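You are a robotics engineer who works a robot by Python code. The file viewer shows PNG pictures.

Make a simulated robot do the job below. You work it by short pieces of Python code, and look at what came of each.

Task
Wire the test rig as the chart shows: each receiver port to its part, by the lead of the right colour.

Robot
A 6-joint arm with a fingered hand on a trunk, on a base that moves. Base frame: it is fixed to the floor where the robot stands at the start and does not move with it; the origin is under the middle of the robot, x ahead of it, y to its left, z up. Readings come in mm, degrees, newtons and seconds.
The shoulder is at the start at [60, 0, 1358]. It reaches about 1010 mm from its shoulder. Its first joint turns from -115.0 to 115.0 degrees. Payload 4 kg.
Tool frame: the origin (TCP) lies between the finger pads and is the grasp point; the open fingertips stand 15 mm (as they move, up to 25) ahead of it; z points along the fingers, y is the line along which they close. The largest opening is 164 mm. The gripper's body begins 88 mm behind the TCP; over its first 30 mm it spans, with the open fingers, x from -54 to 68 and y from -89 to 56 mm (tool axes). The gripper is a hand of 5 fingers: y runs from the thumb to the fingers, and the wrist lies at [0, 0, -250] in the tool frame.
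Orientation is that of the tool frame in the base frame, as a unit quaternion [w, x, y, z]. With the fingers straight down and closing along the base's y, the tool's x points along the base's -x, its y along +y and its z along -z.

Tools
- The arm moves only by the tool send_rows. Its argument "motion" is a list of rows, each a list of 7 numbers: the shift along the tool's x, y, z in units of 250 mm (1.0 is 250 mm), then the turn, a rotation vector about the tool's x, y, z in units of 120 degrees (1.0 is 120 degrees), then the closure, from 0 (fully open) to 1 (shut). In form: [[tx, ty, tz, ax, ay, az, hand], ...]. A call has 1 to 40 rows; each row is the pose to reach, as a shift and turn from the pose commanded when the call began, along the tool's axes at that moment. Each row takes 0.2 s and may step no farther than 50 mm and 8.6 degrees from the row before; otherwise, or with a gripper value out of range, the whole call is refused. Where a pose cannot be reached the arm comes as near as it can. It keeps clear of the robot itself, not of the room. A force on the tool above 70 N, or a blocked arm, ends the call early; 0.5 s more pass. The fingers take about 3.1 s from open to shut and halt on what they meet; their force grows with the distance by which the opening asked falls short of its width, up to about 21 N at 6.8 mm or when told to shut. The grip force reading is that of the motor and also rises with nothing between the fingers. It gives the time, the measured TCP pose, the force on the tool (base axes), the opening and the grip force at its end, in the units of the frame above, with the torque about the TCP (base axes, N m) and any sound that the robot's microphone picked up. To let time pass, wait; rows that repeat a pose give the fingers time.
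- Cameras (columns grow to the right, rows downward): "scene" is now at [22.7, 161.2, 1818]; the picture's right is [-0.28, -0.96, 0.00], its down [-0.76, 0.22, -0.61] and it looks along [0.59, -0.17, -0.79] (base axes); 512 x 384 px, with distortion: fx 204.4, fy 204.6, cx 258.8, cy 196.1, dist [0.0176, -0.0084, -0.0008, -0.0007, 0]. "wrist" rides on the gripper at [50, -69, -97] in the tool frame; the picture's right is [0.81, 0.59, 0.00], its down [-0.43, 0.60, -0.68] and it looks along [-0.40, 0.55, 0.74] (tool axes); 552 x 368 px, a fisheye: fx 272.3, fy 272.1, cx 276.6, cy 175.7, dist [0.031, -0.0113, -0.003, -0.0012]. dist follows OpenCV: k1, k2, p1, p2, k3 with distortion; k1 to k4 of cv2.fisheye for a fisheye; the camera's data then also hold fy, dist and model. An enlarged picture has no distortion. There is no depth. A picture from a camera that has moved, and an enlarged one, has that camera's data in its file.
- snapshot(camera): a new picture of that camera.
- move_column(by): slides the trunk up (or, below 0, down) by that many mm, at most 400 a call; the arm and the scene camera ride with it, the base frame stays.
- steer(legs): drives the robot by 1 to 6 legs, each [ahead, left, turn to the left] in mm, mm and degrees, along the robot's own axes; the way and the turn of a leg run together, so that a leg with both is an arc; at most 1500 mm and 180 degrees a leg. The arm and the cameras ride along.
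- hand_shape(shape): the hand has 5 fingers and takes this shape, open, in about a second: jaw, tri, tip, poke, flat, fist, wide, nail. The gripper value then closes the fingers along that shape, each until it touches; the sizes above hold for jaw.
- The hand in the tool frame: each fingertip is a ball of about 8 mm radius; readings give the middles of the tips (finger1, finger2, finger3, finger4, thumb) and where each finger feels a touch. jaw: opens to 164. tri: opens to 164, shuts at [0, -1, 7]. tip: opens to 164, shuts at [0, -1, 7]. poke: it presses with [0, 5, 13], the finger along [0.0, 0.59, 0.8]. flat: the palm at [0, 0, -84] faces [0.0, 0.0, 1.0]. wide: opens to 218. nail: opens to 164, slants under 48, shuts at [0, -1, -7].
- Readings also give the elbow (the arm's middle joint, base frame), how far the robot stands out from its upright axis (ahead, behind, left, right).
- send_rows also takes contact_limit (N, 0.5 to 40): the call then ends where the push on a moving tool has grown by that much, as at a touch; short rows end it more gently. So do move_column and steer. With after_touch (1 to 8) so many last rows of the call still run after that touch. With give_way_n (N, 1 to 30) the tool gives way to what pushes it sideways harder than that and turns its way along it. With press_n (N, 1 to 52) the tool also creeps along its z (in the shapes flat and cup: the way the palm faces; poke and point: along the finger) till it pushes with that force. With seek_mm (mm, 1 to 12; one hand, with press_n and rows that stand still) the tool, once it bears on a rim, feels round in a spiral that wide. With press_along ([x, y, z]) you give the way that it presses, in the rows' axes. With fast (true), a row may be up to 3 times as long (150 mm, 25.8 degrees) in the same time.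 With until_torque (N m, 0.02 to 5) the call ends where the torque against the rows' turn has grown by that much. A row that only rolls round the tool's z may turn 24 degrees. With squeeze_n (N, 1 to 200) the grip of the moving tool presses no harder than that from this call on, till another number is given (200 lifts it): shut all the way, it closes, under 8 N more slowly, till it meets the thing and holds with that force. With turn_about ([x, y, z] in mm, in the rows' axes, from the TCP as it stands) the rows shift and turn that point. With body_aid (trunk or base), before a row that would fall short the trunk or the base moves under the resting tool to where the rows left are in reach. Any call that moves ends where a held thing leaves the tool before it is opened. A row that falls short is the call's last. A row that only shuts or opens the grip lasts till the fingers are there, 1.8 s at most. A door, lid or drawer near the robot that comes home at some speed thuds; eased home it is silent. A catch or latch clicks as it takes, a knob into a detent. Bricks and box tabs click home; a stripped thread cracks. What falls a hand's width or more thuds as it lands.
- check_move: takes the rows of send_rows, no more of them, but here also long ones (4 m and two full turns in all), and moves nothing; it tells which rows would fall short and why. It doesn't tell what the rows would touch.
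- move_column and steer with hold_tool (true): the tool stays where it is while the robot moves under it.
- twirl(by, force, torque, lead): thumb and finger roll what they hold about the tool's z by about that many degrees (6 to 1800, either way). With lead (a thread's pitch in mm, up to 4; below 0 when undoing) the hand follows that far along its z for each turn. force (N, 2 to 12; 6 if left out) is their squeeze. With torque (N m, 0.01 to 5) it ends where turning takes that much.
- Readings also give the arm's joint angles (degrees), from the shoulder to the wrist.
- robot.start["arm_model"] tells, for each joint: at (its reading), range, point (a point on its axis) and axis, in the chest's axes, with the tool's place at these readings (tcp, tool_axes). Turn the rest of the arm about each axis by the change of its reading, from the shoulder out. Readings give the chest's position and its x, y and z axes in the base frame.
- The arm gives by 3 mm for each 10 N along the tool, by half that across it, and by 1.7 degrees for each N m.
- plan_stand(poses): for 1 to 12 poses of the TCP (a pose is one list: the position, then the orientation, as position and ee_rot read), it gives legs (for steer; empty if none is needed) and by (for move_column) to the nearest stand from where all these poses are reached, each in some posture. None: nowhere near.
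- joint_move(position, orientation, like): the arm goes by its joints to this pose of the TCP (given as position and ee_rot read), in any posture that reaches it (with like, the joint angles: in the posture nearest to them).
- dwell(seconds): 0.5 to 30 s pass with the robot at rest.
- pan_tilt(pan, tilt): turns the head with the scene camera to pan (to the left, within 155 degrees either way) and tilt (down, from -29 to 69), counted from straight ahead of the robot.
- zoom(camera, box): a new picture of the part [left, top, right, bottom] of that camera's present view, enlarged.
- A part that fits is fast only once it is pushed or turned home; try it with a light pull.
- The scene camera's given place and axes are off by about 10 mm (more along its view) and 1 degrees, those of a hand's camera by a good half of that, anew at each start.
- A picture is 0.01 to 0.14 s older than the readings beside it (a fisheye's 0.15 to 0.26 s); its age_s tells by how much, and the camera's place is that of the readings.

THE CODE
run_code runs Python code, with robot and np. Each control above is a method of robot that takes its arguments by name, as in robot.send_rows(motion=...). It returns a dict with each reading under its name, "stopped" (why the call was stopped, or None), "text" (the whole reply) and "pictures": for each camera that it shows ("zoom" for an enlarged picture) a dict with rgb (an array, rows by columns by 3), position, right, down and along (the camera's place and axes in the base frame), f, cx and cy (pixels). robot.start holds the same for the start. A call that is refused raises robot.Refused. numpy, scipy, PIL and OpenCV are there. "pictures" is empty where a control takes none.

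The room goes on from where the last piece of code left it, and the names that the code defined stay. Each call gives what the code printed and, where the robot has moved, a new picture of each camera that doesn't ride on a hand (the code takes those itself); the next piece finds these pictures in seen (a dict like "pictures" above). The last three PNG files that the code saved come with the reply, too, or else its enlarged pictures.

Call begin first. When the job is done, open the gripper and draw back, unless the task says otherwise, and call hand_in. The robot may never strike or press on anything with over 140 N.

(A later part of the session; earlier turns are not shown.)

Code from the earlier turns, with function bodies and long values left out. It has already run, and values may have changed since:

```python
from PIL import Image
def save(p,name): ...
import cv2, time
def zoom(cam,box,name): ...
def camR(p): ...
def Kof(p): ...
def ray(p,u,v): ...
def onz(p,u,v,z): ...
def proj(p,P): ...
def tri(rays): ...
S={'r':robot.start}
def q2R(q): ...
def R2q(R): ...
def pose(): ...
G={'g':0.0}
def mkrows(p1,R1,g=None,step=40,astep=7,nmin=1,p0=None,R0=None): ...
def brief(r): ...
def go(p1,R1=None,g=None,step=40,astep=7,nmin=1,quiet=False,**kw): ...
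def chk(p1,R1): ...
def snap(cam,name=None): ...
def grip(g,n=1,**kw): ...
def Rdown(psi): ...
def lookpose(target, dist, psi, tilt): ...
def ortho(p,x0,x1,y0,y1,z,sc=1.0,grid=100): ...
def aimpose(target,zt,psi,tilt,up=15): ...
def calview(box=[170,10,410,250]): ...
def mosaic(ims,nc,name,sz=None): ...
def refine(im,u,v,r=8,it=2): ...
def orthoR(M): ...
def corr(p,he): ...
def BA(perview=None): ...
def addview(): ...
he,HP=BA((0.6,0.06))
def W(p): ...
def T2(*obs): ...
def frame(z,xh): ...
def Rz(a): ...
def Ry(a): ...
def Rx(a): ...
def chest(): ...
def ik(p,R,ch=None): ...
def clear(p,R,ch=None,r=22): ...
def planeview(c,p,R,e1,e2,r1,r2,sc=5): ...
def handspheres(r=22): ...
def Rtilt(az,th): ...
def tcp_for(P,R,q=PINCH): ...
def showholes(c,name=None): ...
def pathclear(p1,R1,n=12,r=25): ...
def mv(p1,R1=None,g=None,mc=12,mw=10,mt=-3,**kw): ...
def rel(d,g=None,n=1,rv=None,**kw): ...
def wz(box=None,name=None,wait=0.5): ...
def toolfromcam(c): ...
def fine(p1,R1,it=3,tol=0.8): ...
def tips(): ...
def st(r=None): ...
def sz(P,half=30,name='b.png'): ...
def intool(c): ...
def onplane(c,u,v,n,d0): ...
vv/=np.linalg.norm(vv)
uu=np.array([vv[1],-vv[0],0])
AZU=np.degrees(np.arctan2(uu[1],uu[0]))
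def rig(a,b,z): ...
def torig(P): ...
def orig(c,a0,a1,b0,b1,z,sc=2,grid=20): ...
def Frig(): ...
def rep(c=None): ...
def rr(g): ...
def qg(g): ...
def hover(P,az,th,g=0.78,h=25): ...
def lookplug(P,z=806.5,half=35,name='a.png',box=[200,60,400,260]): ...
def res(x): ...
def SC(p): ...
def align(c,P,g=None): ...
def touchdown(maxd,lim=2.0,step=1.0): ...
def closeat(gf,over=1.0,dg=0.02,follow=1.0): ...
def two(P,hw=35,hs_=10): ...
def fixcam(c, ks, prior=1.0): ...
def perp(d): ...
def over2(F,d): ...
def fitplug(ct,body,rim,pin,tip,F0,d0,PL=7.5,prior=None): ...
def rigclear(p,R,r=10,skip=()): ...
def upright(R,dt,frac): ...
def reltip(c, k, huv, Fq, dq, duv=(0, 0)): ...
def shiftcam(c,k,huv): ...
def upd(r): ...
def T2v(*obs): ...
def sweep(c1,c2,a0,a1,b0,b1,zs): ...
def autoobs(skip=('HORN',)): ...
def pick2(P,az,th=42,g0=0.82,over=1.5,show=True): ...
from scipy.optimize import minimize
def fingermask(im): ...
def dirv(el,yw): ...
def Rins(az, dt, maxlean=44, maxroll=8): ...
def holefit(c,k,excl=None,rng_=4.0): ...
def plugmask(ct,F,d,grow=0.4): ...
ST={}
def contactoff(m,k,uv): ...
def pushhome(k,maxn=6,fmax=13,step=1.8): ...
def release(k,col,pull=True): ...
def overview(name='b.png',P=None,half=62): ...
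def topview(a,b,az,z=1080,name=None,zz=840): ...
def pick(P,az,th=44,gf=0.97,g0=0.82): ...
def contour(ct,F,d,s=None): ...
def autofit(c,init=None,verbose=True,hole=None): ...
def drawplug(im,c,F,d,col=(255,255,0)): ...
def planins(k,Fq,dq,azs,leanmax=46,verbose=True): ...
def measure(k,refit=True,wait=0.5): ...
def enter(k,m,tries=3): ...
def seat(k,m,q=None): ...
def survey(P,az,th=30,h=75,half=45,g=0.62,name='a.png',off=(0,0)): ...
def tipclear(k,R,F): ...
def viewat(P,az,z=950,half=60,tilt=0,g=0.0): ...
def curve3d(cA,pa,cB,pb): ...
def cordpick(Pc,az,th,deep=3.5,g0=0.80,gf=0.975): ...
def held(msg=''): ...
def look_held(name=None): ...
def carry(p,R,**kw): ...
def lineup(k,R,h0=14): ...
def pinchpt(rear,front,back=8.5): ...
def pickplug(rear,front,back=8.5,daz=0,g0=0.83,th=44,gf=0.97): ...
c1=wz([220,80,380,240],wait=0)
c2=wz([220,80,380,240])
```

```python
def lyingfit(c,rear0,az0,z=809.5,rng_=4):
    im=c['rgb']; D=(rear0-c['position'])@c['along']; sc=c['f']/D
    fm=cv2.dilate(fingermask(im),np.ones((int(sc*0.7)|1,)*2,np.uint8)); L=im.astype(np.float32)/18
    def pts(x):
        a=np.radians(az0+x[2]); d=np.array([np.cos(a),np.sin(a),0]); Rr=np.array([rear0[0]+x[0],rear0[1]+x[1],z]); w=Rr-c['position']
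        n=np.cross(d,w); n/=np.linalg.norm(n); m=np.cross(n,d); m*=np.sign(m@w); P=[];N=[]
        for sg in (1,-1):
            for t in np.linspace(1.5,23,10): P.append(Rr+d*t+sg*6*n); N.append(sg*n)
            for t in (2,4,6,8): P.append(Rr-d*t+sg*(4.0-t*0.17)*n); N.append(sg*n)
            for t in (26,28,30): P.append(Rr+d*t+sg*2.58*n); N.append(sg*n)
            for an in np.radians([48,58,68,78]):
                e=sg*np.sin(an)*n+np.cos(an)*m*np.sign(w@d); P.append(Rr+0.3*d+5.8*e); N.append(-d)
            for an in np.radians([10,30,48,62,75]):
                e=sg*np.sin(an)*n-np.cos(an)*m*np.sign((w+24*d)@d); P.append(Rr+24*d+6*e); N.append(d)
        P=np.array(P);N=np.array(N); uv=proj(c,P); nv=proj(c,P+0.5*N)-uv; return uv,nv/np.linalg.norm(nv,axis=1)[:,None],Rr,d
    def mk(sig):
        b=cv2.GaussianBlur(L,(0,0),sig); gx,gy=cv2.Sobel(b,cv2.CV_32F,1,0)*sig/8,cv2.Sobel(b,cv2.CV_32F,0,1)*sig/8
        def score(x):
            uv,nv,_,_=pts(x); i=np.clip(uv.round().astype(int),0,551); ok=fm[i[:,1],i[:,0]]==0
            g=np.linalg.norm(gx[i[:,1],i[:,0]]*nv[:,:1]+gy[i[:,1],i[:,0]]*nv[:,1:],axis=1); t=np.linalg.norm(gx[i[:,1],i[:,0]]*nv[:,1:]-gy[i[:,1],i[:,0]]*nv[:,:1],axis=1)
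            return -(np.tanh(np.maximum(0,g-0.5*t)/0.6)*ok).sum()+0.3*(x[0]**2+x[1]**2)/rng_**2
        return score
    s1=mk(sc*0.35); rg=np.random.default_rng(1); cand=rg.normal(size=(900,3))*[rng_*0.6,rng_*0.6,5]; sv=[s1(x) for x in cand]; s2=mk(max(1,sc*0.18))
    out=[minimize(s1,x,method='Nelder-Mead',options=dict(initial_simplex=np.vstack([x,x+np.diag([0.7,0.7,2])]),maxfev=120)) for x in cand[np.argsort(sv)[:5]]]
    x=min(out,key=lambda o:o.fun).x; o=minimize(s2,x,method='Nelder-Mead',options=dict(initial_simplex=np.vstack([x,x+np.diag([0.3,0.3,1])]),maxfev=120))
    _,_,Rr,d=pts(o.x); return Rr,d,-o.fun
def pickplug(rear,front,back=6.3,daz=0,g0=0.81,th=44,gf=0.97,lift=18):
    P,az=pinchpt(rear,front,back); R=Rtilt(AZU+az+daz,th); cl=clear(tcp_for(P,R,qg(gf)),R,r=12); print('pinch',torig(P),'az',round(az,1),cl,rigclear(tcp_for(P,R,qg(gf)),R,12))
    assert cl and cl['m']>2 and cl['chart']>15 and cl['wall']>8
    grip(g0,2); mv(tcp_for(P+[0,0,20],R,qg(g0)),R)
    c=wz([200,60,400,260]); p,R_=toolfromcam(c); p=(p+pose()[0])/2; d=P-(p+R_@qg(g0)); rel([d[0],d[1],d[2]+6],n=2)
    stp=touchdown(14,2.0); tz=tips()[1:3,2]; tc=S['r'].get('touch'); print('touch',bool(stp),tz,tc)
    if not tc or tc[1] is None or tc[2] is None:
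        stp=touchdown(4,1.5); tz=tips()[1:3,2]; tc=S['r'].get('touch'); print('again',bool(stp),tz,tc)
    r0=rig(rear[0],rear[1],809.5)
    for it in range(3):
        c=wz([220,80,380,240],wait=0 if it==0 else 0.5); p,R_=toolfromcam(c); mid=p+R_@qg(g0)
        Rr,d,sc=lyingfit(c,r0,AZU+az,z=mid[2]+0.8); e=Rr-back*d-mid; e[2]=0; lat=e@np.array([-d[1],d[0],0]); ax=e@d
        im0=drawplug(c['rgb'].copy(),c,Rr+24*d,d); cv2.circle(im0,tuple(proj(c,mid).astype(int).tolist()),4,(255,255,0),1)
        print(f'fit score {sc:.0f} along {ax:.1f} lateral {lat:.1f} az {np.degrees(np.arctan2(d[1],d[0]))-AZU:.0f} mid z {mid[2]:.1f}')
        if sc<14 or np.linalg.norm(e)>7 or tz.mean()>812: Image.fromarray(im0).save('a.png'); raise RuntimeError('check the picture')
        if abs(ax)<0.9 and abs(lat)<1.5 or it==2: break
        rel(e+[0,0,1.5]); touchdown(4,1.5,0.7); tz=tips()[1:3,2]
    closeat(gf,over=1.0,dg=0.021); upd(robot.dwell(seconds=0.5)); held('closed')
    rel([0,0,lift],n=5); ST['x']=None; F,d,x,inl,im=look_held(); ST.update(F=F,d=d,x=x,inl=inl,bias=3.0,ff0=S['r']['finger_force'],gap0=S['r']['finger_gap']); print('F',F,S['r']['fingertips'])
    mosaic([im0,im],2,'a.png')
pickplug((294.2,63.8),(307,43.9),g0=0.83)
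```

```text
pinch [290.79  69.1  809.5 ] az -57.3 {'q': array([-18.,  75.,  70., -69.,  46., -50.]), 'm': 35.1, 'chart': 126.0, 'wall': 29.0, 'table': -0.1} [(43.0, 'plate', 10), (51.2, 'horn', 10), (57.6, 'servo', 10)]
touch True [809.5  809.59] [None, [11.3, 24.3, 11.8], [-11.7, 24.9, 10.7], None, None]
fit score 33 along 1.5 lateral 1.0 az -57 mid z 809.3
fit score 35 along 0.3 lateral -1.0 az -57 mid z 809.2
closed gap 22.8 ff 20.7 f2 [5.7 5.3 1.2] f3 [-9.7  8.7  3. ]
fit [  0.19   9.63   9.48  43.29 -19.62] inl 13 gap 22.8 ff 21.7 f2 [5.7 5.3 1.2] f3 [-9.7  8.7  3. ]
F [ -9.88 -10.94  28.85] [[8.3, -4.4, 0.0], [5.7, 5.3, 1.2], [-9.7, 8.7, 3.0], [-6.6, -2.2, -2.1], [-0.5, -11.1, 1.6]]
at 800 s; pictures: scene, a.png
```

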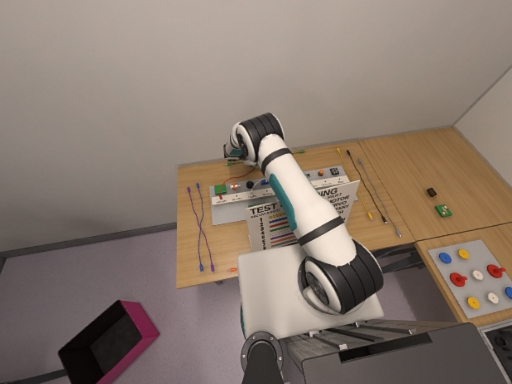

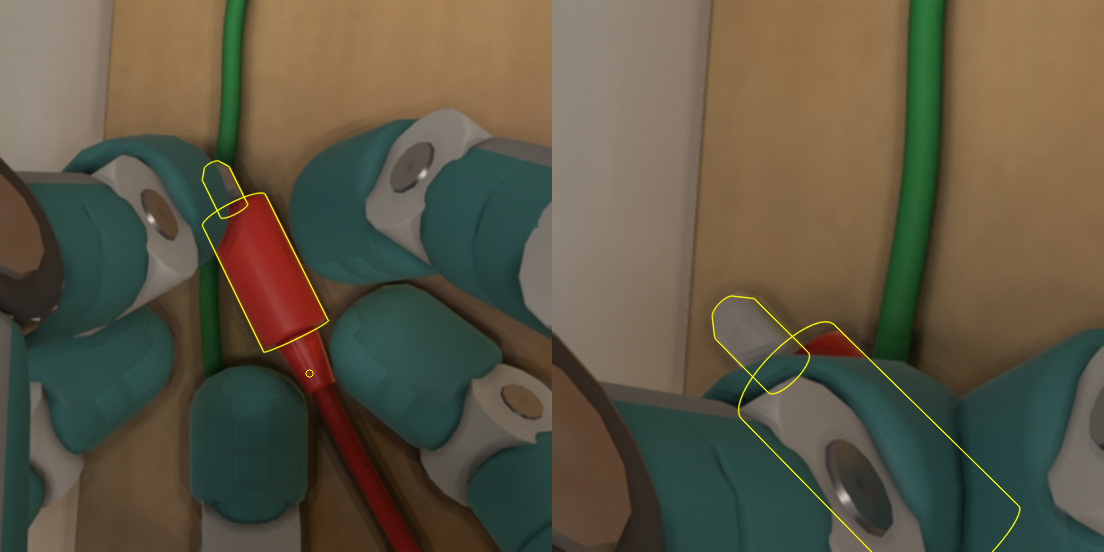

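```python
r=rel([0,0,-13],n=8,contact_limit=2.0); grip(0.8,3); rel([0,0,40],n=5)
cc=survey(rig(290,65,809.5),-58,half=40,g=0.68,off=(-25,10),th=35)
```

```text
Traceback (most recent call last):
  File "code131", line 3, in <module>
    cc=survey(rig(290,65,809.5),-58,half=40,g=0.68,off=(-25,10),th=35)
  File "code116", line 3, in survey
    R=Rtilt(AZU+az,th); grip(g,2); mv(tcp_for(np.array(P)+[0,0,h]+uu*off[0]+vv*off[1],R,qg(g)),R,g=g)
                                   ~~^^^^^^^^^^^^^^^^^^^^^^^^^^^^^^^^^^^^^^^^^^^^^^^^^^^^^^^^^^^^^^^^
  File "code28", line 15, in mv
    if c is None or c['m']<1.5 or c['chart']<mc or c['wall']<mw or c['table']<mt: raise RuntimeError(f'unsafe path {c}')
                                                                                  ^^^^^^^^^^^^^^^^^^^^^^^^^^^^^^^^^^^^^^
RuntimeError: unsafe path {'m': 34.8, 'chart': 151.0, 'wall': 6.0, 'table': 31.8}
at 808 s; pictures: scene
```

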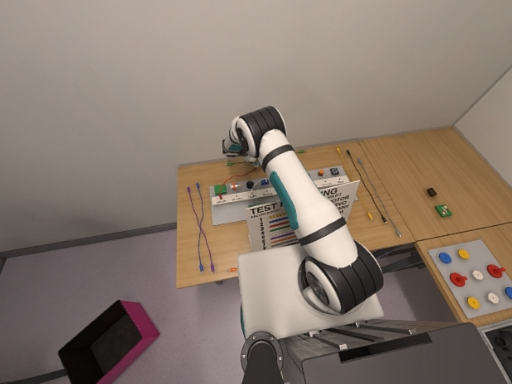

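```python
print(Frig()); rel(-uu*25+[0,0,10],n=3)
cc=survey(rig(290,65,809.5),-58,half=40,g=0.68,off=(-25,10),th=35)
```

```text
[-0.4  0.5 -0.1]
at 811 s; pictures: scene, a.png
```

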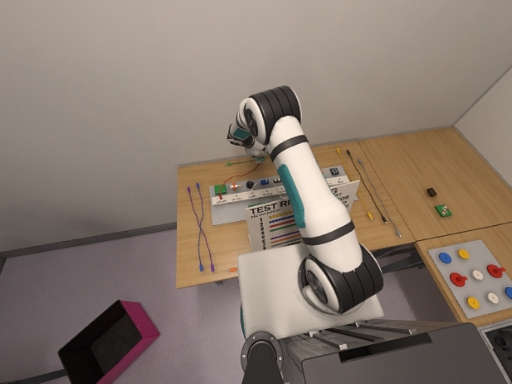

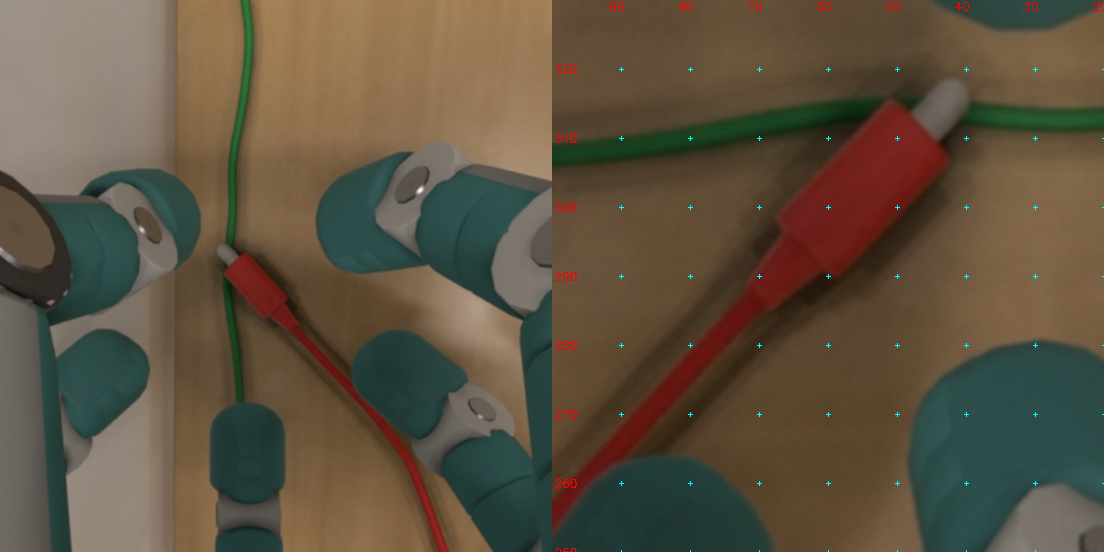

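```python
def closestaged(gf=0.97,g1=0.915):
    p,R=pose(); y=R[:,1]; yh=np.array([y[0],y[1],0]); k=0.81*83
    dg=g1-G['g']; rel(yh*k*dg+[0,0,0.6],g=g1,n=4); upd(robot.dwell(seconds=0.5)); held('stage1')
    rel([0,0,y[2]*k*dg+1.5],n=2); touchdown(4.5,1.3,0.6); print('tips z',tips()[1:3,2],S['r'].get('touch'),S['r']['mean force'])
    dg=gf-g1; a=R.T@(yh*k*dg*0.8); b=R.T@np.array([0,0,y[2]*k*dg*0.55]); gm=(g1+gf)/2
    rows=[[*(a*0.5/250),0,0,0,gm],[*(a/250),0,0,0,gf],[*((a+b*0.5)/250),0,0,0,gf],[*((a+b)/250),0,0,0,gf],[*((a+b)/250),0,0,0,gf]]
    G['g']=gf; upd(robot.send_rows(motion=[[float(v) for v in r_] for r_ in rows])); upd(robot.dwell(seconds=0.5))
def pickplug(rear,front,back=6.3,daz=0,g0=0.83,th=44,gf=0.97,lift=18):
    P,az=pinchpt(rear,front,back); R=Rtilt(AZU+az+daz,th); cl=clear(tcp_for(P,R,qg(gf)),R,r=12); print('pinch',torig(P),'az',round(az,1),cl,rigclear(tcp_for(P,R,qg(gf)),R,12))
    assert cl and cl['m']>2 and cl['chart']>15 and cl['wall']>8
    grip(g0,2); mv(tcp_for(P+[0,0,20],R,qg(g0)),R)
    c=wz([200,60,400,260]); p,R_=toolfromcam(c); p=(p+pose()[0])/2; d=P-(p+R_@qg(g0)); rel([d[0],d[1],d[2]+6],n=2)
    stp=touchdown(14,2.0); tz=tips()[1:3,2]; tc=S['r'].get('touch'); print('touch',bool(stp),tz,tc)
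    if not tc or tc[1] is None or tc[2] is None:
        stp=touchdown(4,1.5); tz=tips()[1:3,2]; tc=S['r'].get('touch'); print('again',bool(stp),tz,tc)
    r0=rig(rear[0],rear[1],809.5)
    for it in range(3):
        c=wz([220,80,380,240],wait=0 if it==0 else 0.5); p,R_=toolfromcam(c); mid=p+R_@qg(g0)
        Rr,d,sc=lyingfit(c,r0,AZU+az,z=mid[2]+0.8); e=Rr-back*d-mid; e[2]=0; lat=e@np.array([-d[1],d[0],0]); ax=e@d
        im0=drawplug(c['rgb'].copy(),c,Rr+24*d,d); cv2.circle(im0,tuple(proj(c,mid).astype(int).tolist()),4,(255,255,0),1)
        print(f'fit score {sc:.0f} along {ax:.1f} lateral {lat:.1f} az {np.degrees(np.arctan2(d[1],d[0]))-AZU:.0f} mid z {mid[2]:.1f}')
        if sc<14 or np.linalg.norm(e)>7 or tz.mean()>812: Image.fromarray(im0).save('a.png'); raise RuntimeError('check the picture')
        if abs(ax)<0.9 and abs(lat)<1.5 or it==2: break
        rel(e+[0,0,1.5]); touchdown(4,1.5,0.7); tz=tips()[1:3,2]
    closestaged(gf); held('closed'); c=wz([220,80,380,240],wait=0)
    rel([0,0,lift],n=5); ST['x']=None; F,d,x,inl,im=look_held(); ST.update(F=F,d=d,x=x,inl=inl,bias=3.0,ff0=S['r']['finger_force'],gap0=S['r']['finger_gap']); print('F',F,S['r']['fingertips'])
    mosaic([im0,c['rgb'],im],3,'a.png')
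pickplug((293.5,63),(310.8,46.6),daz=-4)
```

```text
pinch [288.93  67.33 809.5 ] az -43.5 {'q': array([-17.,  71.,  79., -81.,  39., -45.]), 'm': 41.9, 'chart': 141.0, 'wall': 38.0, 'table': -0.1} [(36.4, 'plate', 10), (45.4, 'servo', 11), (47.8, 'horn', 10)]
touch True [809.8  810.68] [None, [12.3, 25.2, 11.2], [-12.9, 24.6, 12.0], None, None]
fit score 34 along -0.4 lateral -0.5 az -44 mid z 808.9
stage1 gap 13.9 ff 0.1 f2 [ 9.1 11.7  5.7] f3 [-9.1 13.6  7.4]
tips z [807.88 808.79] [None, [8.2, 18.6, 11.9], [-8.3, 19.3, 11.8], None, None] [0.06, -0.2, 1.03]
closed gap 5.3 ff 0.1 f2 [6.5 8.7 7.3] f3 [-6.6  8.8  6.8]
fit [  2.2    8.28  11.23  37.73 -10.27] inl 14 gap 5.5 ff 0.1 f2 [6.3 8.8 7.1] f3 [-6.2 10.2  6.9]
F [ -3.14 -15.06  29.3 ] [[11.4, -3.9, 6.5], [6.3, 8.8, 7.1], [-6.2, 10.2, 6.9], [-10.3, -4.0, 6.9], [0.3, -13.3, 7.1]]
at 827 s; pictures: scene, a.png
```

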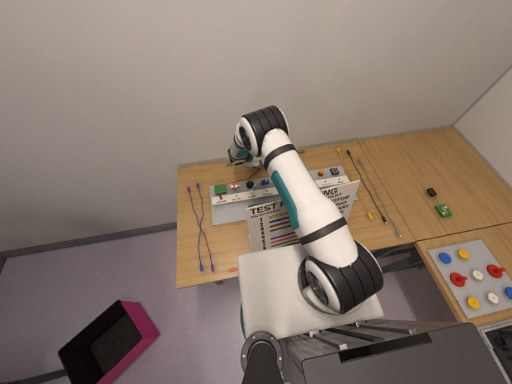

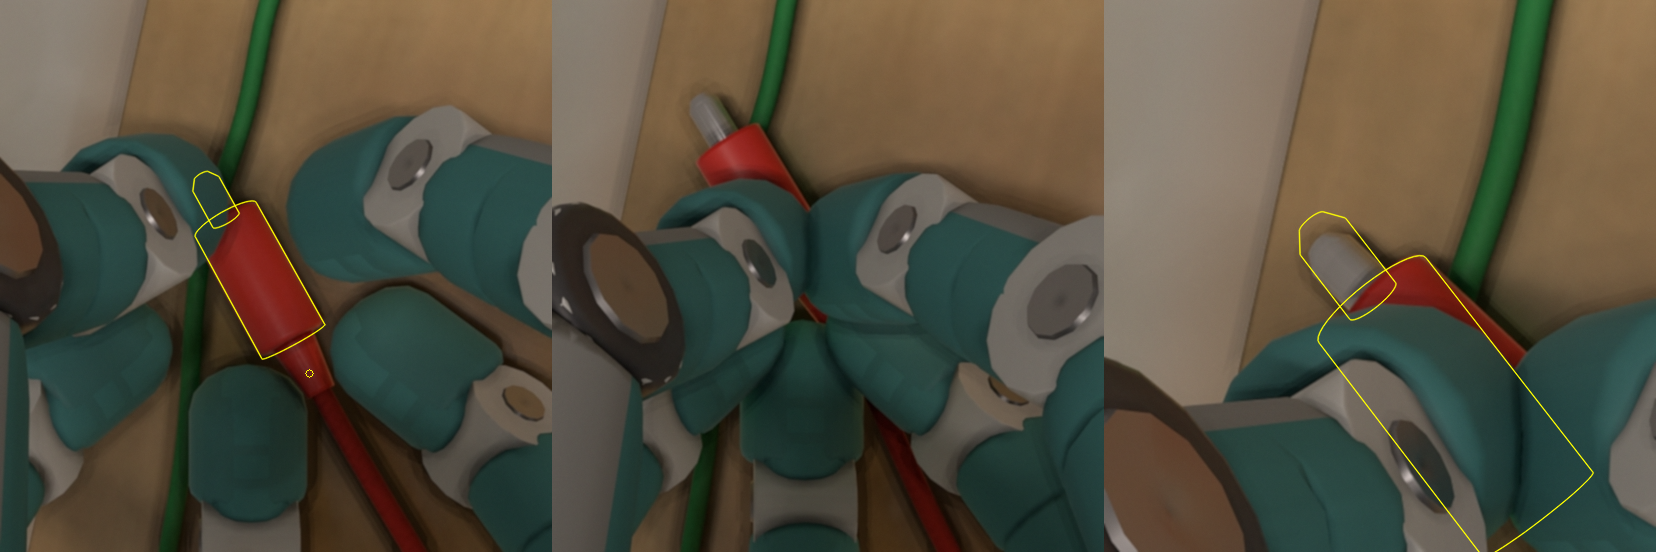

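```python
def closestaged(gf=0.97,g1=0.928):
    p,R=pose(); y=R[:,1]; yh=np.array([y[0],y[1],0]); k=0.81*83
    dg=g1-G['g']; rel(yh*k*dg+[0,0,0.6],g=g1,n=4); upd(robot.dwell(seconds=0.5)); held('stage1')
    rel([0,0,y[2]*k*dg+1.5],n=2); touchdown(4.5,1.3,0.6); print('tips z',tips()[1:3,2],S['r'].get('touch'),S['r']['mean force'])
    closeat(gf,over=0.8,dg=0.0205,follow=0.9); upd(robot.dwell(seconds=0.5)); print(S['r']['mean force'],S['r']['fingertips'],S['r'].get('touch'))
grip(0.8,2); rel(-uu*20+[0,0,30],n=3)
cc=survey(rig(290,65,809.5),-50,half=40,g=0.68,off=(-25,15),th=35)
Rr,d,sc=lyingfit(cc,rig(293.5,63,809.5),AZU-44,rng_=6); print(torig(Rr),np.degrees(np.arctan2(d[1],d[0]))-AZU,sc)
def rf(Rr,d): return torig(Rr)[:2],torig(Rr+24*d)[:2]
pickplug(*rf(Rr,d),back=6.0,daz=-3)
```

```text
[298.64  56.49 809.5 ] -32.87648189890957 23.647324945179715
pinch [293.6   59.75 809.5 ] az -32.9 {'q': array([ -14.,   69.,   85., -100.,   32.,  -39.]), 'm': 48.6, 'chart': 150.0, 'wall': 40.0, 'table': -0.1} [(35.7, 'plate', 10), (39.2, 'servo', 11), (52.3, 'horn', 30)]
touch True [810.2 811.2] [None, [12.9, 25.7, 11.9], None, None, None]
again True [809.77 810.96] [None, [11.5, 24.7, 9.9], None, None, None]
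fit score 30 along -0.9 lateral -0.4 az -25 mid z 809.7
stage1 gap 11.6 ff 0.1 f2 [ 7.9 12.1  6.7] f3 [-8.6 11.9  6.5]
tips z [809.13 808.6 ] [None, [2.4, 12.7, 10.2], [-2.6, 11.0, 10.8], None, None] [0.07, 0.36, 1.19]
[-0.15, 0.12, 1.1] [[8.7, -2.6, 6.4], [6.9, 9.2, 5.8], [-7.6, 8.4, 6.1], [-8.6, -3.1, 5.7], [-0.4, -10.9, 6.3]] None
closed gap 8.1 ff 4.2 f2 [6.9 9.2 5.8] f3 [-7.6  8.4  6.1]
fit [ 2.12  8.78  9.01 38.21 -2.08] inl 35 gap 5.5 ff 0.0 f2 [ 7.5 11.1  6.8] f3 [-6.9  9.6  6.8]
F [  1.03 -14.78  27.55] [[10.8, -2.8, 6.7], [7.5, 11.1, 6.8], [-6.9, 9.6, 6.8], [-10.6, -2.6, 7.3], [-0.2, -12.3, 7.4]]
at 849 s; pictures: scene, a.png
```

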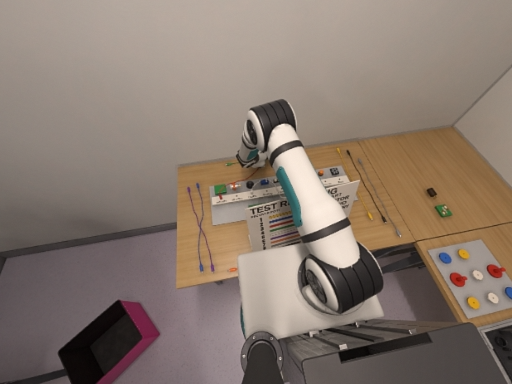

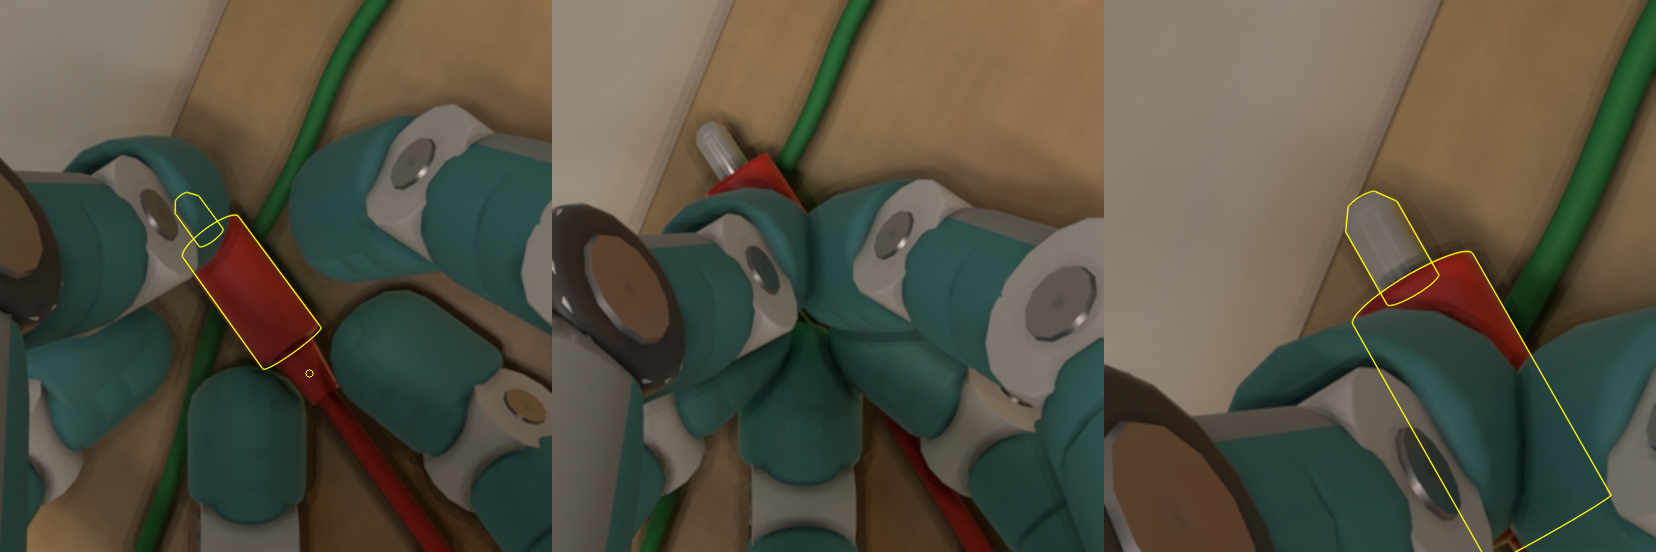

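```python
rel(-uu*15+vv*10+[0,0,10],n=5); F,d,x,inl,im=look_held('a.png'); print(F,S['r'].get('touch'))
```

```text
fit [ 2.24  8.68  9.18 34.12 -5.24] inl 31 gap 5.5 ff 0.0 f2 [ 7.5 11.1  6.8] f3 [-6.9  9.6  6.8]
[ -0.5  -16.05  25.94] None
at 851 s; pictures: scene, a.png
```

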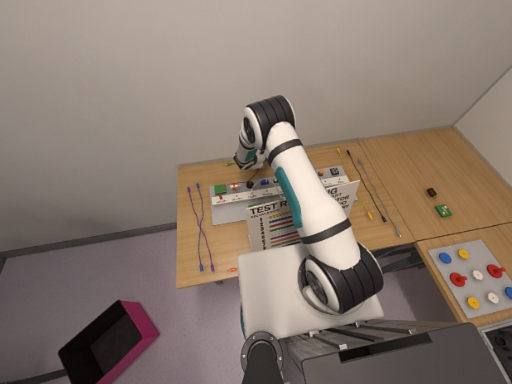

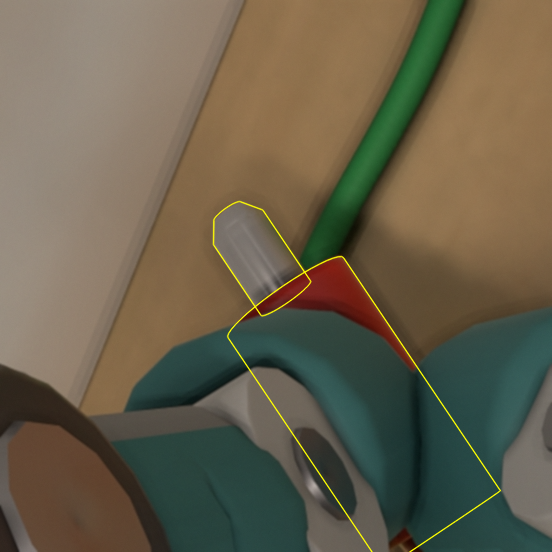

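```python
grip(0.992,3); F,d,x,inl,im=look_held(); print(F,S['r']['fingertips'],S['r'].get('touch'))
rel(-uu*15+vv*10+[0,0,3],n=5); F,d,x,inl,im2=look_held(); print(F,S['r']['fingertips'],S['r'].get('touch')); mosaic([im,im2],2,'a.png')
```

```text
fit [ -0.61   6.95  14.41  36.92 -15.01] inl 32 gap 0.4 ff 21.1 f2 [5.7 6.3 6.1] f3 [-7.4  8.3  7. ]
[ -8.38 -16.22  31.81] [[7.0, -2.3, 8.1], [5.7, 6.3, 6.1], [-7.4, 8.3, 7.0], [-5.5, -1.3, 5.4], [-0.4, -8.0, 7.0]] None
fit [ -0.57   5.79  11.61  38.24 -13.6 ] inl 28 gap 0.4 ff 21.1 f2 [5.7 6.3 6.1] f3 [-7.4  8.3  7. ]
[ -7.63 -17.12  29.66] [[7.0, -2.3, 8.1], [5.7, 6.3, 6.1], [-7.4, 8.3, 7.0], [-5.5, -1.3, 5.4], [-0.4, -8.0, 7.0]] None
at 855 s; pictures: scene, a.png
```

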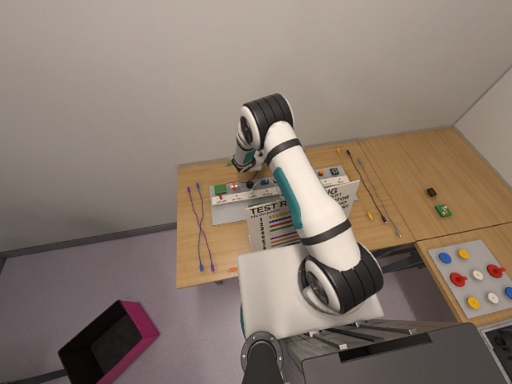

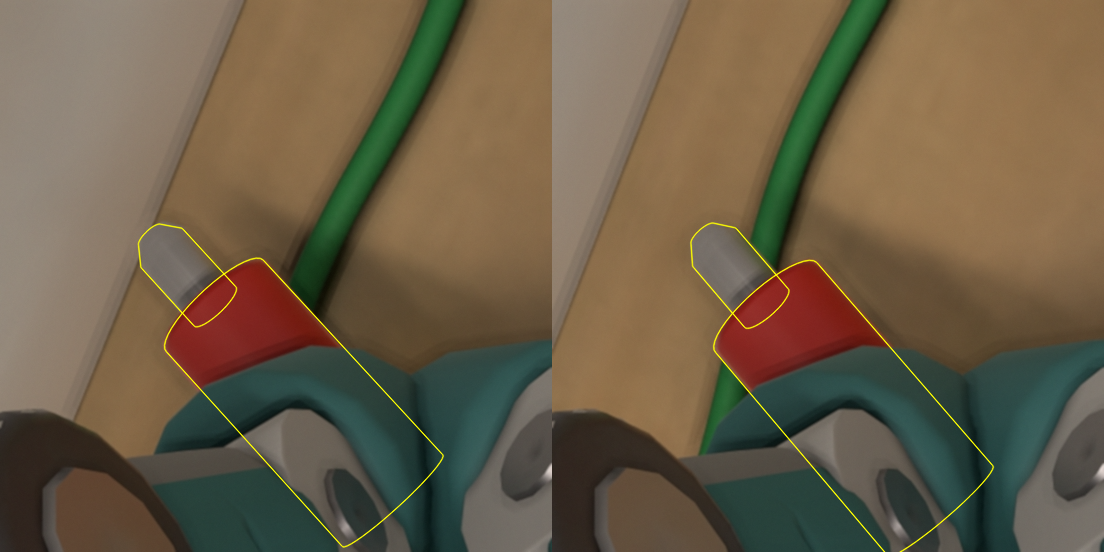

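```python
ST.update(F=F,d=d,x=x,inl=inl,bias=2.0,ff0=0)
def carry(p,R,check=True,**kw):
    kw.setdefault('astep',6); kw.setdefault('step',35); r=mv(p,R,**kw)
    if r['stopped']: raise RuntimeError(r['stopped'])
    if check:
        F,d,x,inl,im=look_held(); ST.setdefault('ims',[]).append(im)
        if inl<16 or np.linalg.norm(F-ST['F'])>9: mosaic(ST['ims'][-3:],3,'a.png'); raise RuntimeError('doubtful hold')
        ST.update(F=F,d=d,x=x,inl=inl)
def lineup(k,R,h0=14):
    carry(HP[k]+[0,0,h0]-R@(ST['F']+9*ST['d']),R,step=30,check=False); F0=ST['F'].copy()
    m=measure(k); held()
    if ST['inl']<20 or np.linalg.norm(ST['F']-F0)>7 or m['hs']<30:
        Image.fromarray(m['im']).save('a.png'); raise RuntimeError('doubtful fit')
    rel(-m['tip']+[0,0,4],n=4); m2=measure(k)
    mosaic([m['im'],m2['im']],2,'a.png'); return m2
R3=planins('3',F,d,[-58,-68,-48])
carry(rig(225,95,890),Rtilt(AZU-50,20))
carry(rig(140,95,935),Rtilt(AZU-55,-15))
R3=planins('3',ST['F'],ST['d'],[-58,-68,-48])
carry(rig(30,85,935),R3)
m=lineup('3',R3); overview(P=rig(90,150,830))
```

```text
plan cost,az,lean,roll,tilt,m,chart,rig [  1.7 -58.   46.  -12.    5.8  11.7  96.   13.8] (13.8, 'recv', 24)
fit [ -0.46   6.51  13.91  37.71 -16.16] inl 36 gap 0.4 ff 21.5 f2 [5.7 6.3 6.1] f3 [-7.4  8.3  7. ]
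fit [ -0.27   5.47  11.53  37.68 -16.24] inl 34 gap 0.4 ff 21.2 f2 [5.7 6.3 6.1] f3 [-7.4  8.3  7. ]
plan cost,az,lean,roll,tilt,m,chart,rig [  1.8 -58.   46.  -16.    6.1   9.4  97.   14. ] (14.0, 'recv', 24)
fit [ -0.34   5.35  11.68  37.86 -17.01] inl 38 gap 0.4 ff 21.0 f2 [5.7 6.3 6.1] f3 [-6.6  9.   6.4]
tip [-1.44 -0.37 13.21] neck [-3.45  3.82 51.93] face_z 22.1 x [  0.34   4.24  11.01  37.4  -15.13] inl 33 hole 94 sh 1.6 F [ 0.26 -0.67  0.4 ]
 gap 0.4 ff 20.7 f2 [4.  6.9 5.3] f3 [-6.6  9.   6.4]
tip [-0.13 -2.84  7.34] neck [-1.91  1.66 46.04] face_z 16.3 x [  0.41   4.21  11.06  37.13 -14.63] inl 39 hole 92 sh 1.9 F [-0.77 -0.23 -0.3 ]
at 865 s; pictures: scene, a.png, b.png
```

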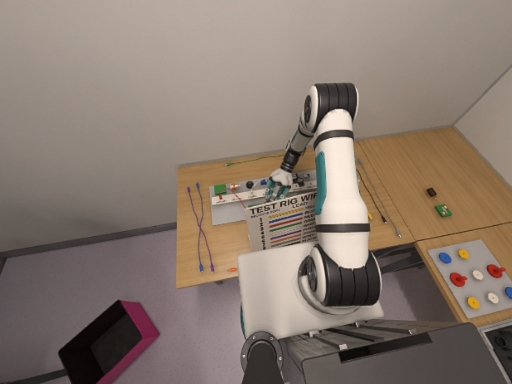

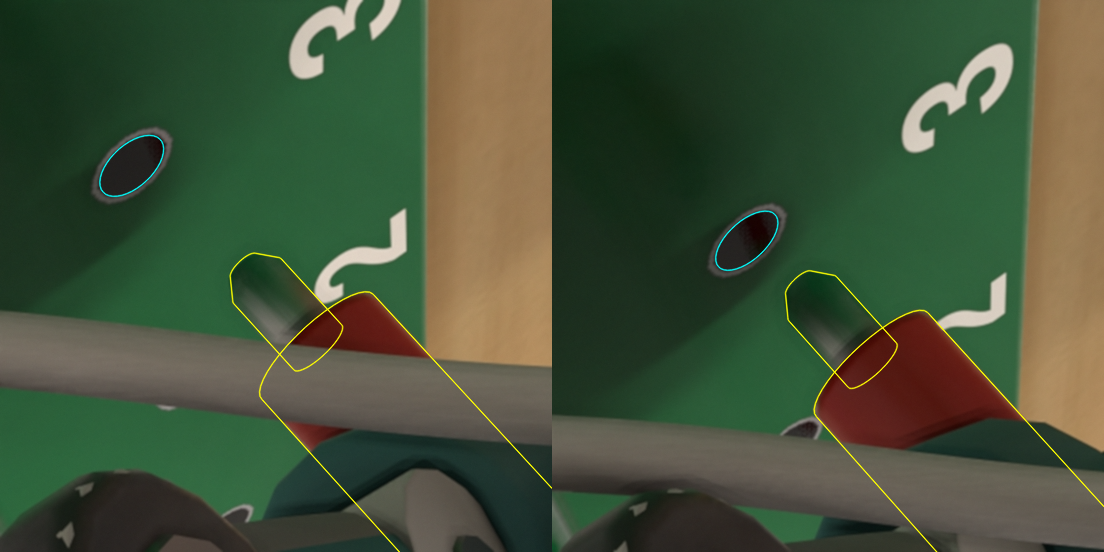

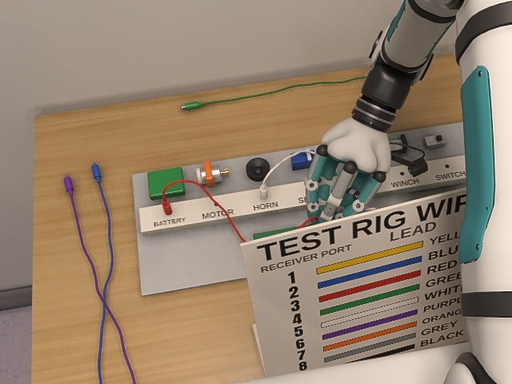

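```python
import inspect
m=enter('3',m)
```

```text
tip [ 1.08 -1.73  3.82] neck [-0.38  2.85 42.52] face_z 12.8 x [  0.49   4.11  10.9   37.24 -14.18] inl 41 hole 82 sh 0.2 F [ 0.13 -0.34  0.3 ]
tip [ 0.93 -3.96  0.63] neck [-0.59  1.21 39.25] face_z 9.5 x [  0.92   3.39  10.23  36.59 -13.77] inl 31 hole 26 sh 0.9 F [ 0.88 -0.2   0.3 ]
contact tip [ 0.93 -2.09 -0.27] bias 2.0
tip [-0.46 -1.69  2.29] neck [-1.53  5.19 40.67] face_z 11.1 x [  0.63   4.06  11.31  34.71 -11.59] inl 42 hole 71 sh 1.4 F [ 0.08 -0.53 -0.7 ]
tip [-0.38 -1.9   2.3 ] neck [-1.52  5.75 40.52] face_z 11.1 x [  0.56   4.12  11.42  33.64 -11.03] inl 41 hole 71 sh 1.5 F [0.23 0.56 1.6 ]
contact tip [-0.55 -0.85  1.65] bias 1.3957439116472758
tip [ 1.38 -2.88  3.56] neck [ 0.09  4.33 41.86] face_z 12.4 x [  0.56   4.05  11.24  34.13 -11.81] inl 38 hole 75 sh 0.8 F [-0.55 -0.18 -0.2 ]
tip [ 0.73 -3.08  0.21] neck [-0.55  1.64 38.9 ] face_z 9.1 x [  0.6    3.8   11.08  37.25 -13.8 ] inl 36 hole 26 sh 2.3 F [0.12 0.08 0.2 ]
contact tip [-0.76  1.03 -2.01] bias 4.953485779999279
at 877 s; pictures: scene, a.png
```

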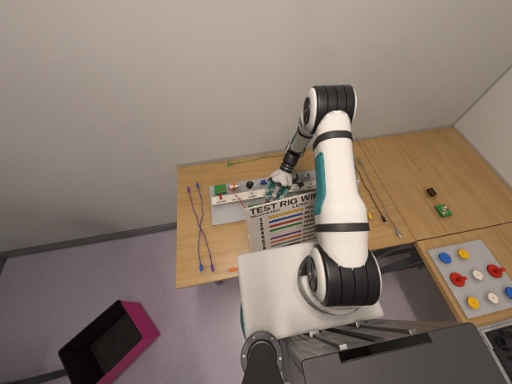

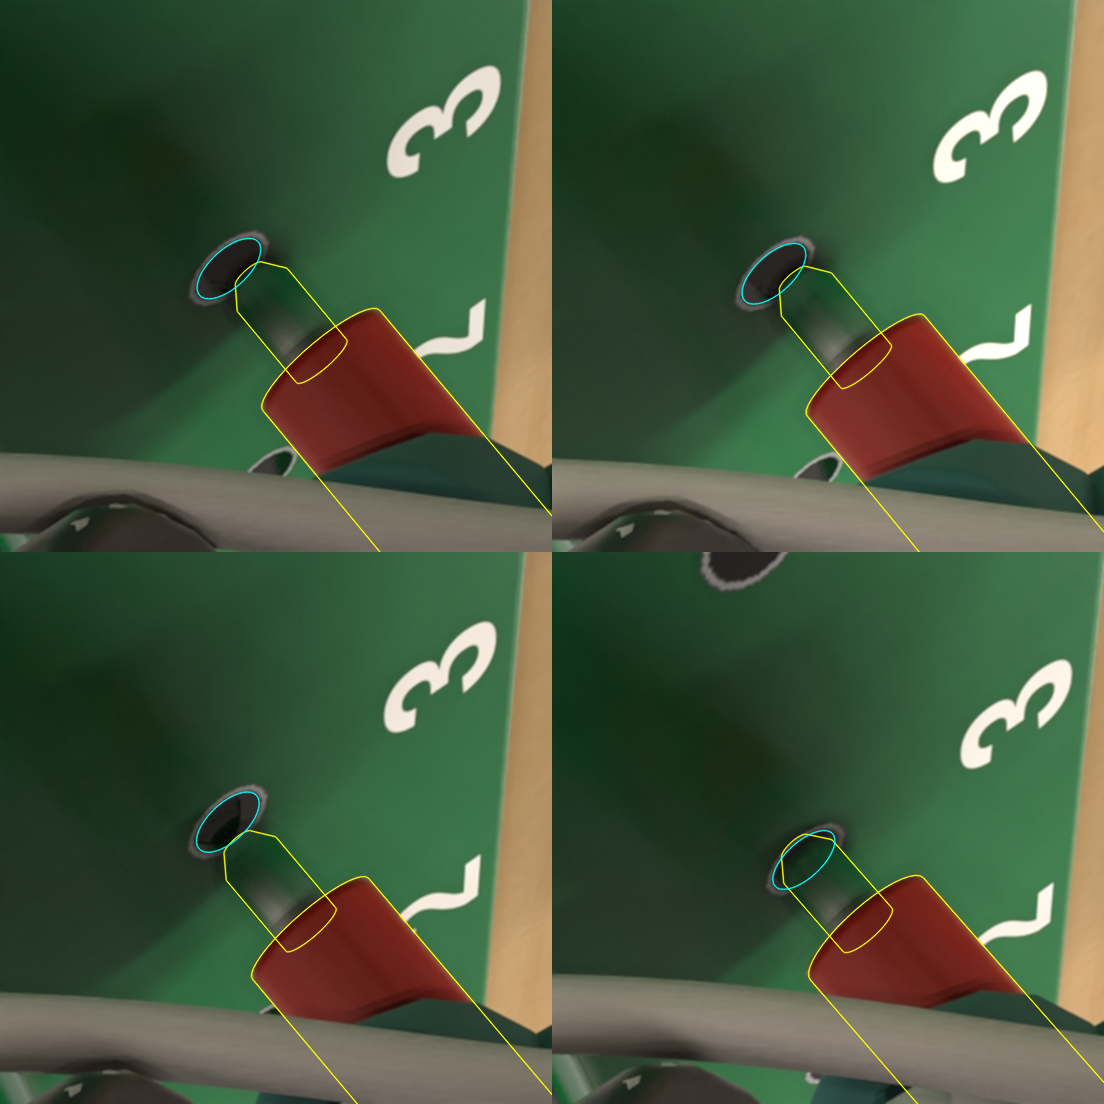

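```python
c=wz([245,95,315,165]); c2=wz([150,20,450,260])
mosaic([c['rgb'],c2['rgb']],2,'a.png'); held(); print(Frig(),torig(pose()[0]),S['r'].get('touch'))
```

```text
 gap 0.4 ff 21.6 f2 [4.  6.9 5.3] f3 [-6.6  9.   6.4]
[ 0.47 -0.21  0.2 ] [  7.08  68.61 868.3 ] None
at 878 s; pictures: scene, a.png
```

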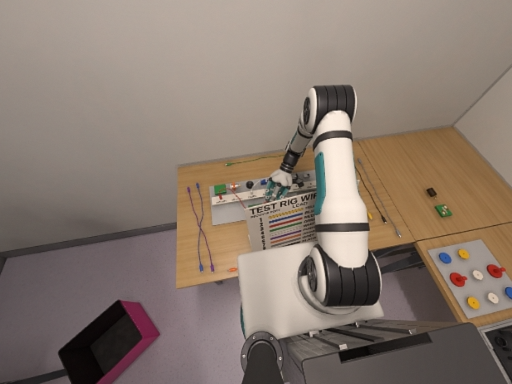

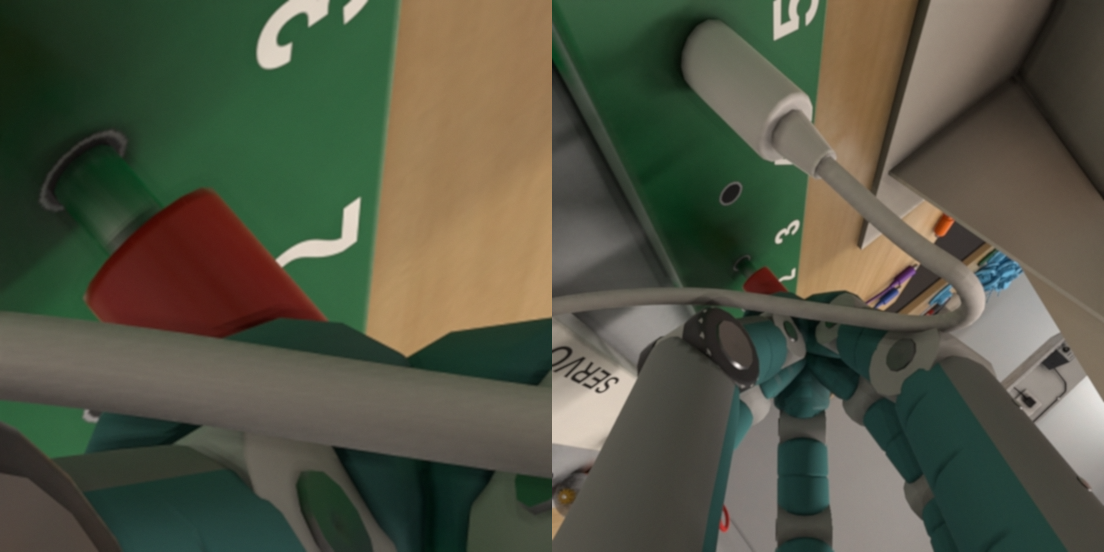

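```python
m=measure('3'); ok=seat('3',m); print(ok)
```

```text
tip [ 1.58 -3.61  0.87] neck [ 0.4   1.05 39.57] face_z 9.8 x [  0.91   3.42  10.15  37.41 -13.75] inl 38 hole 24 sh 1.8 F [0.69 0.77 0.9 ]
stand up by [ 0.75 -7.97  0.  ]
 F [-0.1   0.65  2.55] [  9.21  68.02 868.1 ]
 F [0.   0.45 2.48] [  8.31  63.61 867.3 ]
 F [-0.38  0.33  5.65] [  8.38  61.24 866.7 ]
z 865.7 F [-0.66  0.46  7.7 ] snap False
z 862.7 F [-0.71  0.71  7.22] snap False
z 863.9 F [-0.01  0.72  6.6 ] snap False
   >> heard: snap
z 860.9 F [0.08 0.57 7.49] snap True
z 860.9 F [ 0.79  0.69 11.88] snap True
seated neck in tool [ 0.39 10.91 14.69] [[4.5, 7.5, 6.1], [-6.6, 9.0, 6.4]]
True
at 890 s; pictures: scene, a.png
```

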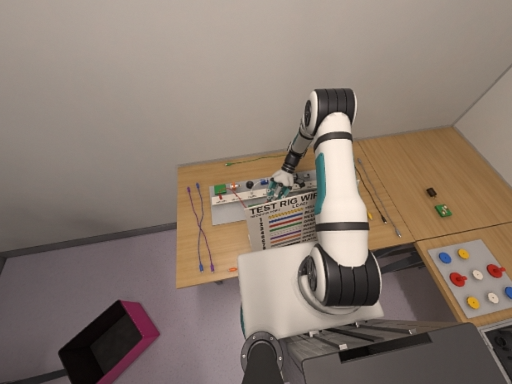

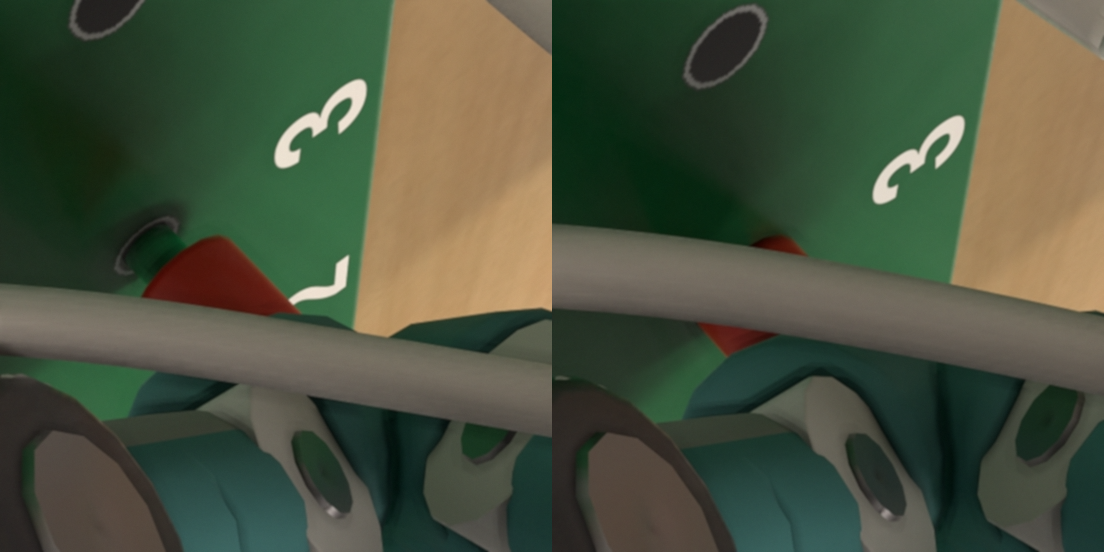

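```python
c=release('3','red')
c1=wz([100,0,500,300])
rel([0,0,60],n=4); print(Frig())
c2=wz([60,0,520,340])
mosaic([c['rgb'],c1['rgb'],c2['rgb']],3,'a.png'); print(torig(pose()[0]))
```

```text
pull -3.53 z 860.1
after [-0.53  0.84  0.7 ]
[ 0.1  -0.02  0.  ]
[ 14.92  42.21 953.4 ]
at 900 s; pictures: scene, a.png
```

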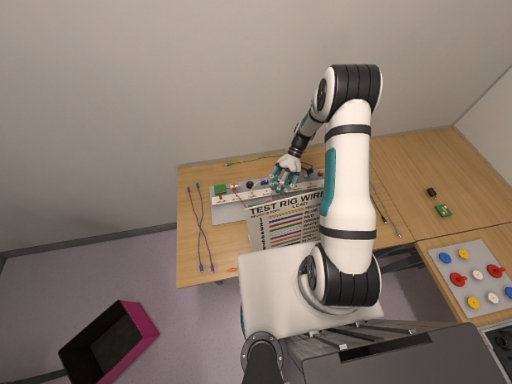

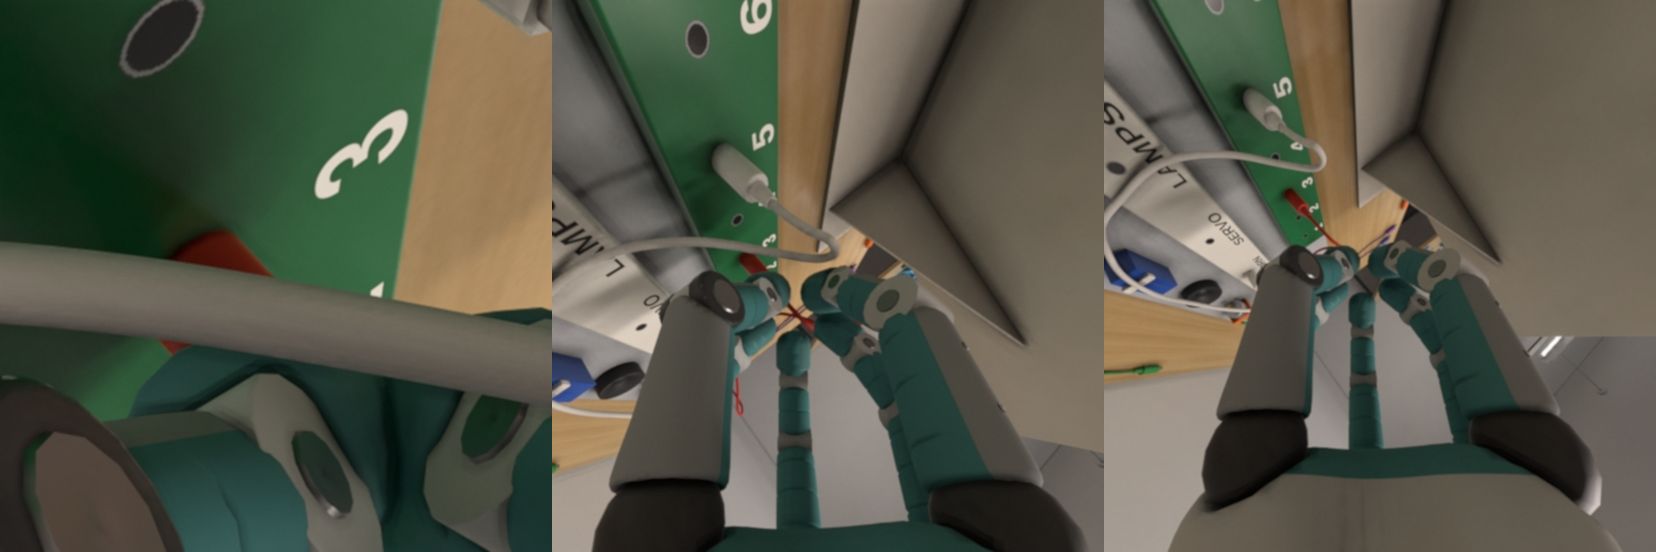

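```python
rel([0,0,60],n=2); rel(uu*60,n=2)
for az in (-90,-60,-30,0,30,60,90,120,180):
    p,R=aimpose(rig(170,100,830),1080,AZU+az-90,18,up=14); print(az,clear(p,R,r=90),pathclear(p,R,r=90))
```

```text
-90 {'q': array([-12.,  37.,  86., -13.,  70., -73.]), 'm': 10.7, 'chart': 166.0, 'wall': 64.0, 'table': 237.5} {'m': 0.3, 'chart': 55.0, 'wall': 64.0, 'table': 138.4}
-60 {'q': array([-14.,  34.,  92., -19.,  61., -97.]), 'm': 19.6, 'chart': 169.0, 'wall': 56.0, 'table': 237.5} {'m': 0.3, 'chart': 55.0, 'wall': 56.0, 'table': 138.4}
-30 {'q': array([ -14.,   30.,   99.,  -23.,   50., -122.]), 'm': 30.8, 'chart': 158.0, 'wall': 69.0, 'table': 237.5} {'m': 0.3, 'chart': 55.0, 'wall': 69.0, 'table': 138.4}
0 {'q': array([ -12.,   26.,  105.,  -21.,   39., -153.]), 'm': 19.2, 'chart': 179.0, 'wall': 52.0, 'table': 237.5} {'m': 0.3, 'chart': 55.0, 'wall': 52.0, 'table': 138.4}
30 {'q': array([ -9.,  24., 108.,  -9.,  31., 166.]), 'm': 6.2, 'chart': 170.0, 'wall': 68.0, 'table': 237.5} {'m': -99, 'chart': 55.0, 'wall': 68.0, 'table': 138.4}
60 {'q': array([ -6.,  24., 108.,  11.,  31., 117.]), 'm': 39.3, 'chart': 173.0, 'wall': 54.0, 'table': 237.5} {'m': -99, 'chart': 55.0, 'wall': 54.0, 'table': 138.4}
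90 {'q': array([ -3.,  26., 104.,  22.,  40.,  77.]), 'm': 41.0, 'chart': 170.0, 'wall': 58.0, 'table': 237.5} {'m': -99, 'chart': 55.0, 'wall': 58.0, 'table': 138.4}
120 {'q': array([-2., 30., 98., 23., 51., 47.]), 'm': 29.5, 'chart': 158.0, 'wall': 63.0, 'table': 237.5} {'m': 0.1, 'chart': 47.0, 'wall': 63.0, 'table': 138.4}
180 {'q': array([-4., 38., 86., 12., 71., -2.]), 'm': 10.0, 'chart': 164.0, 'wall': 83.0, 'table': 237.5} {'m': 0.3, 'chart': 49.0, 'wall': 83.0, 'table': 138.4}
at 902 s; pictures: scene
```

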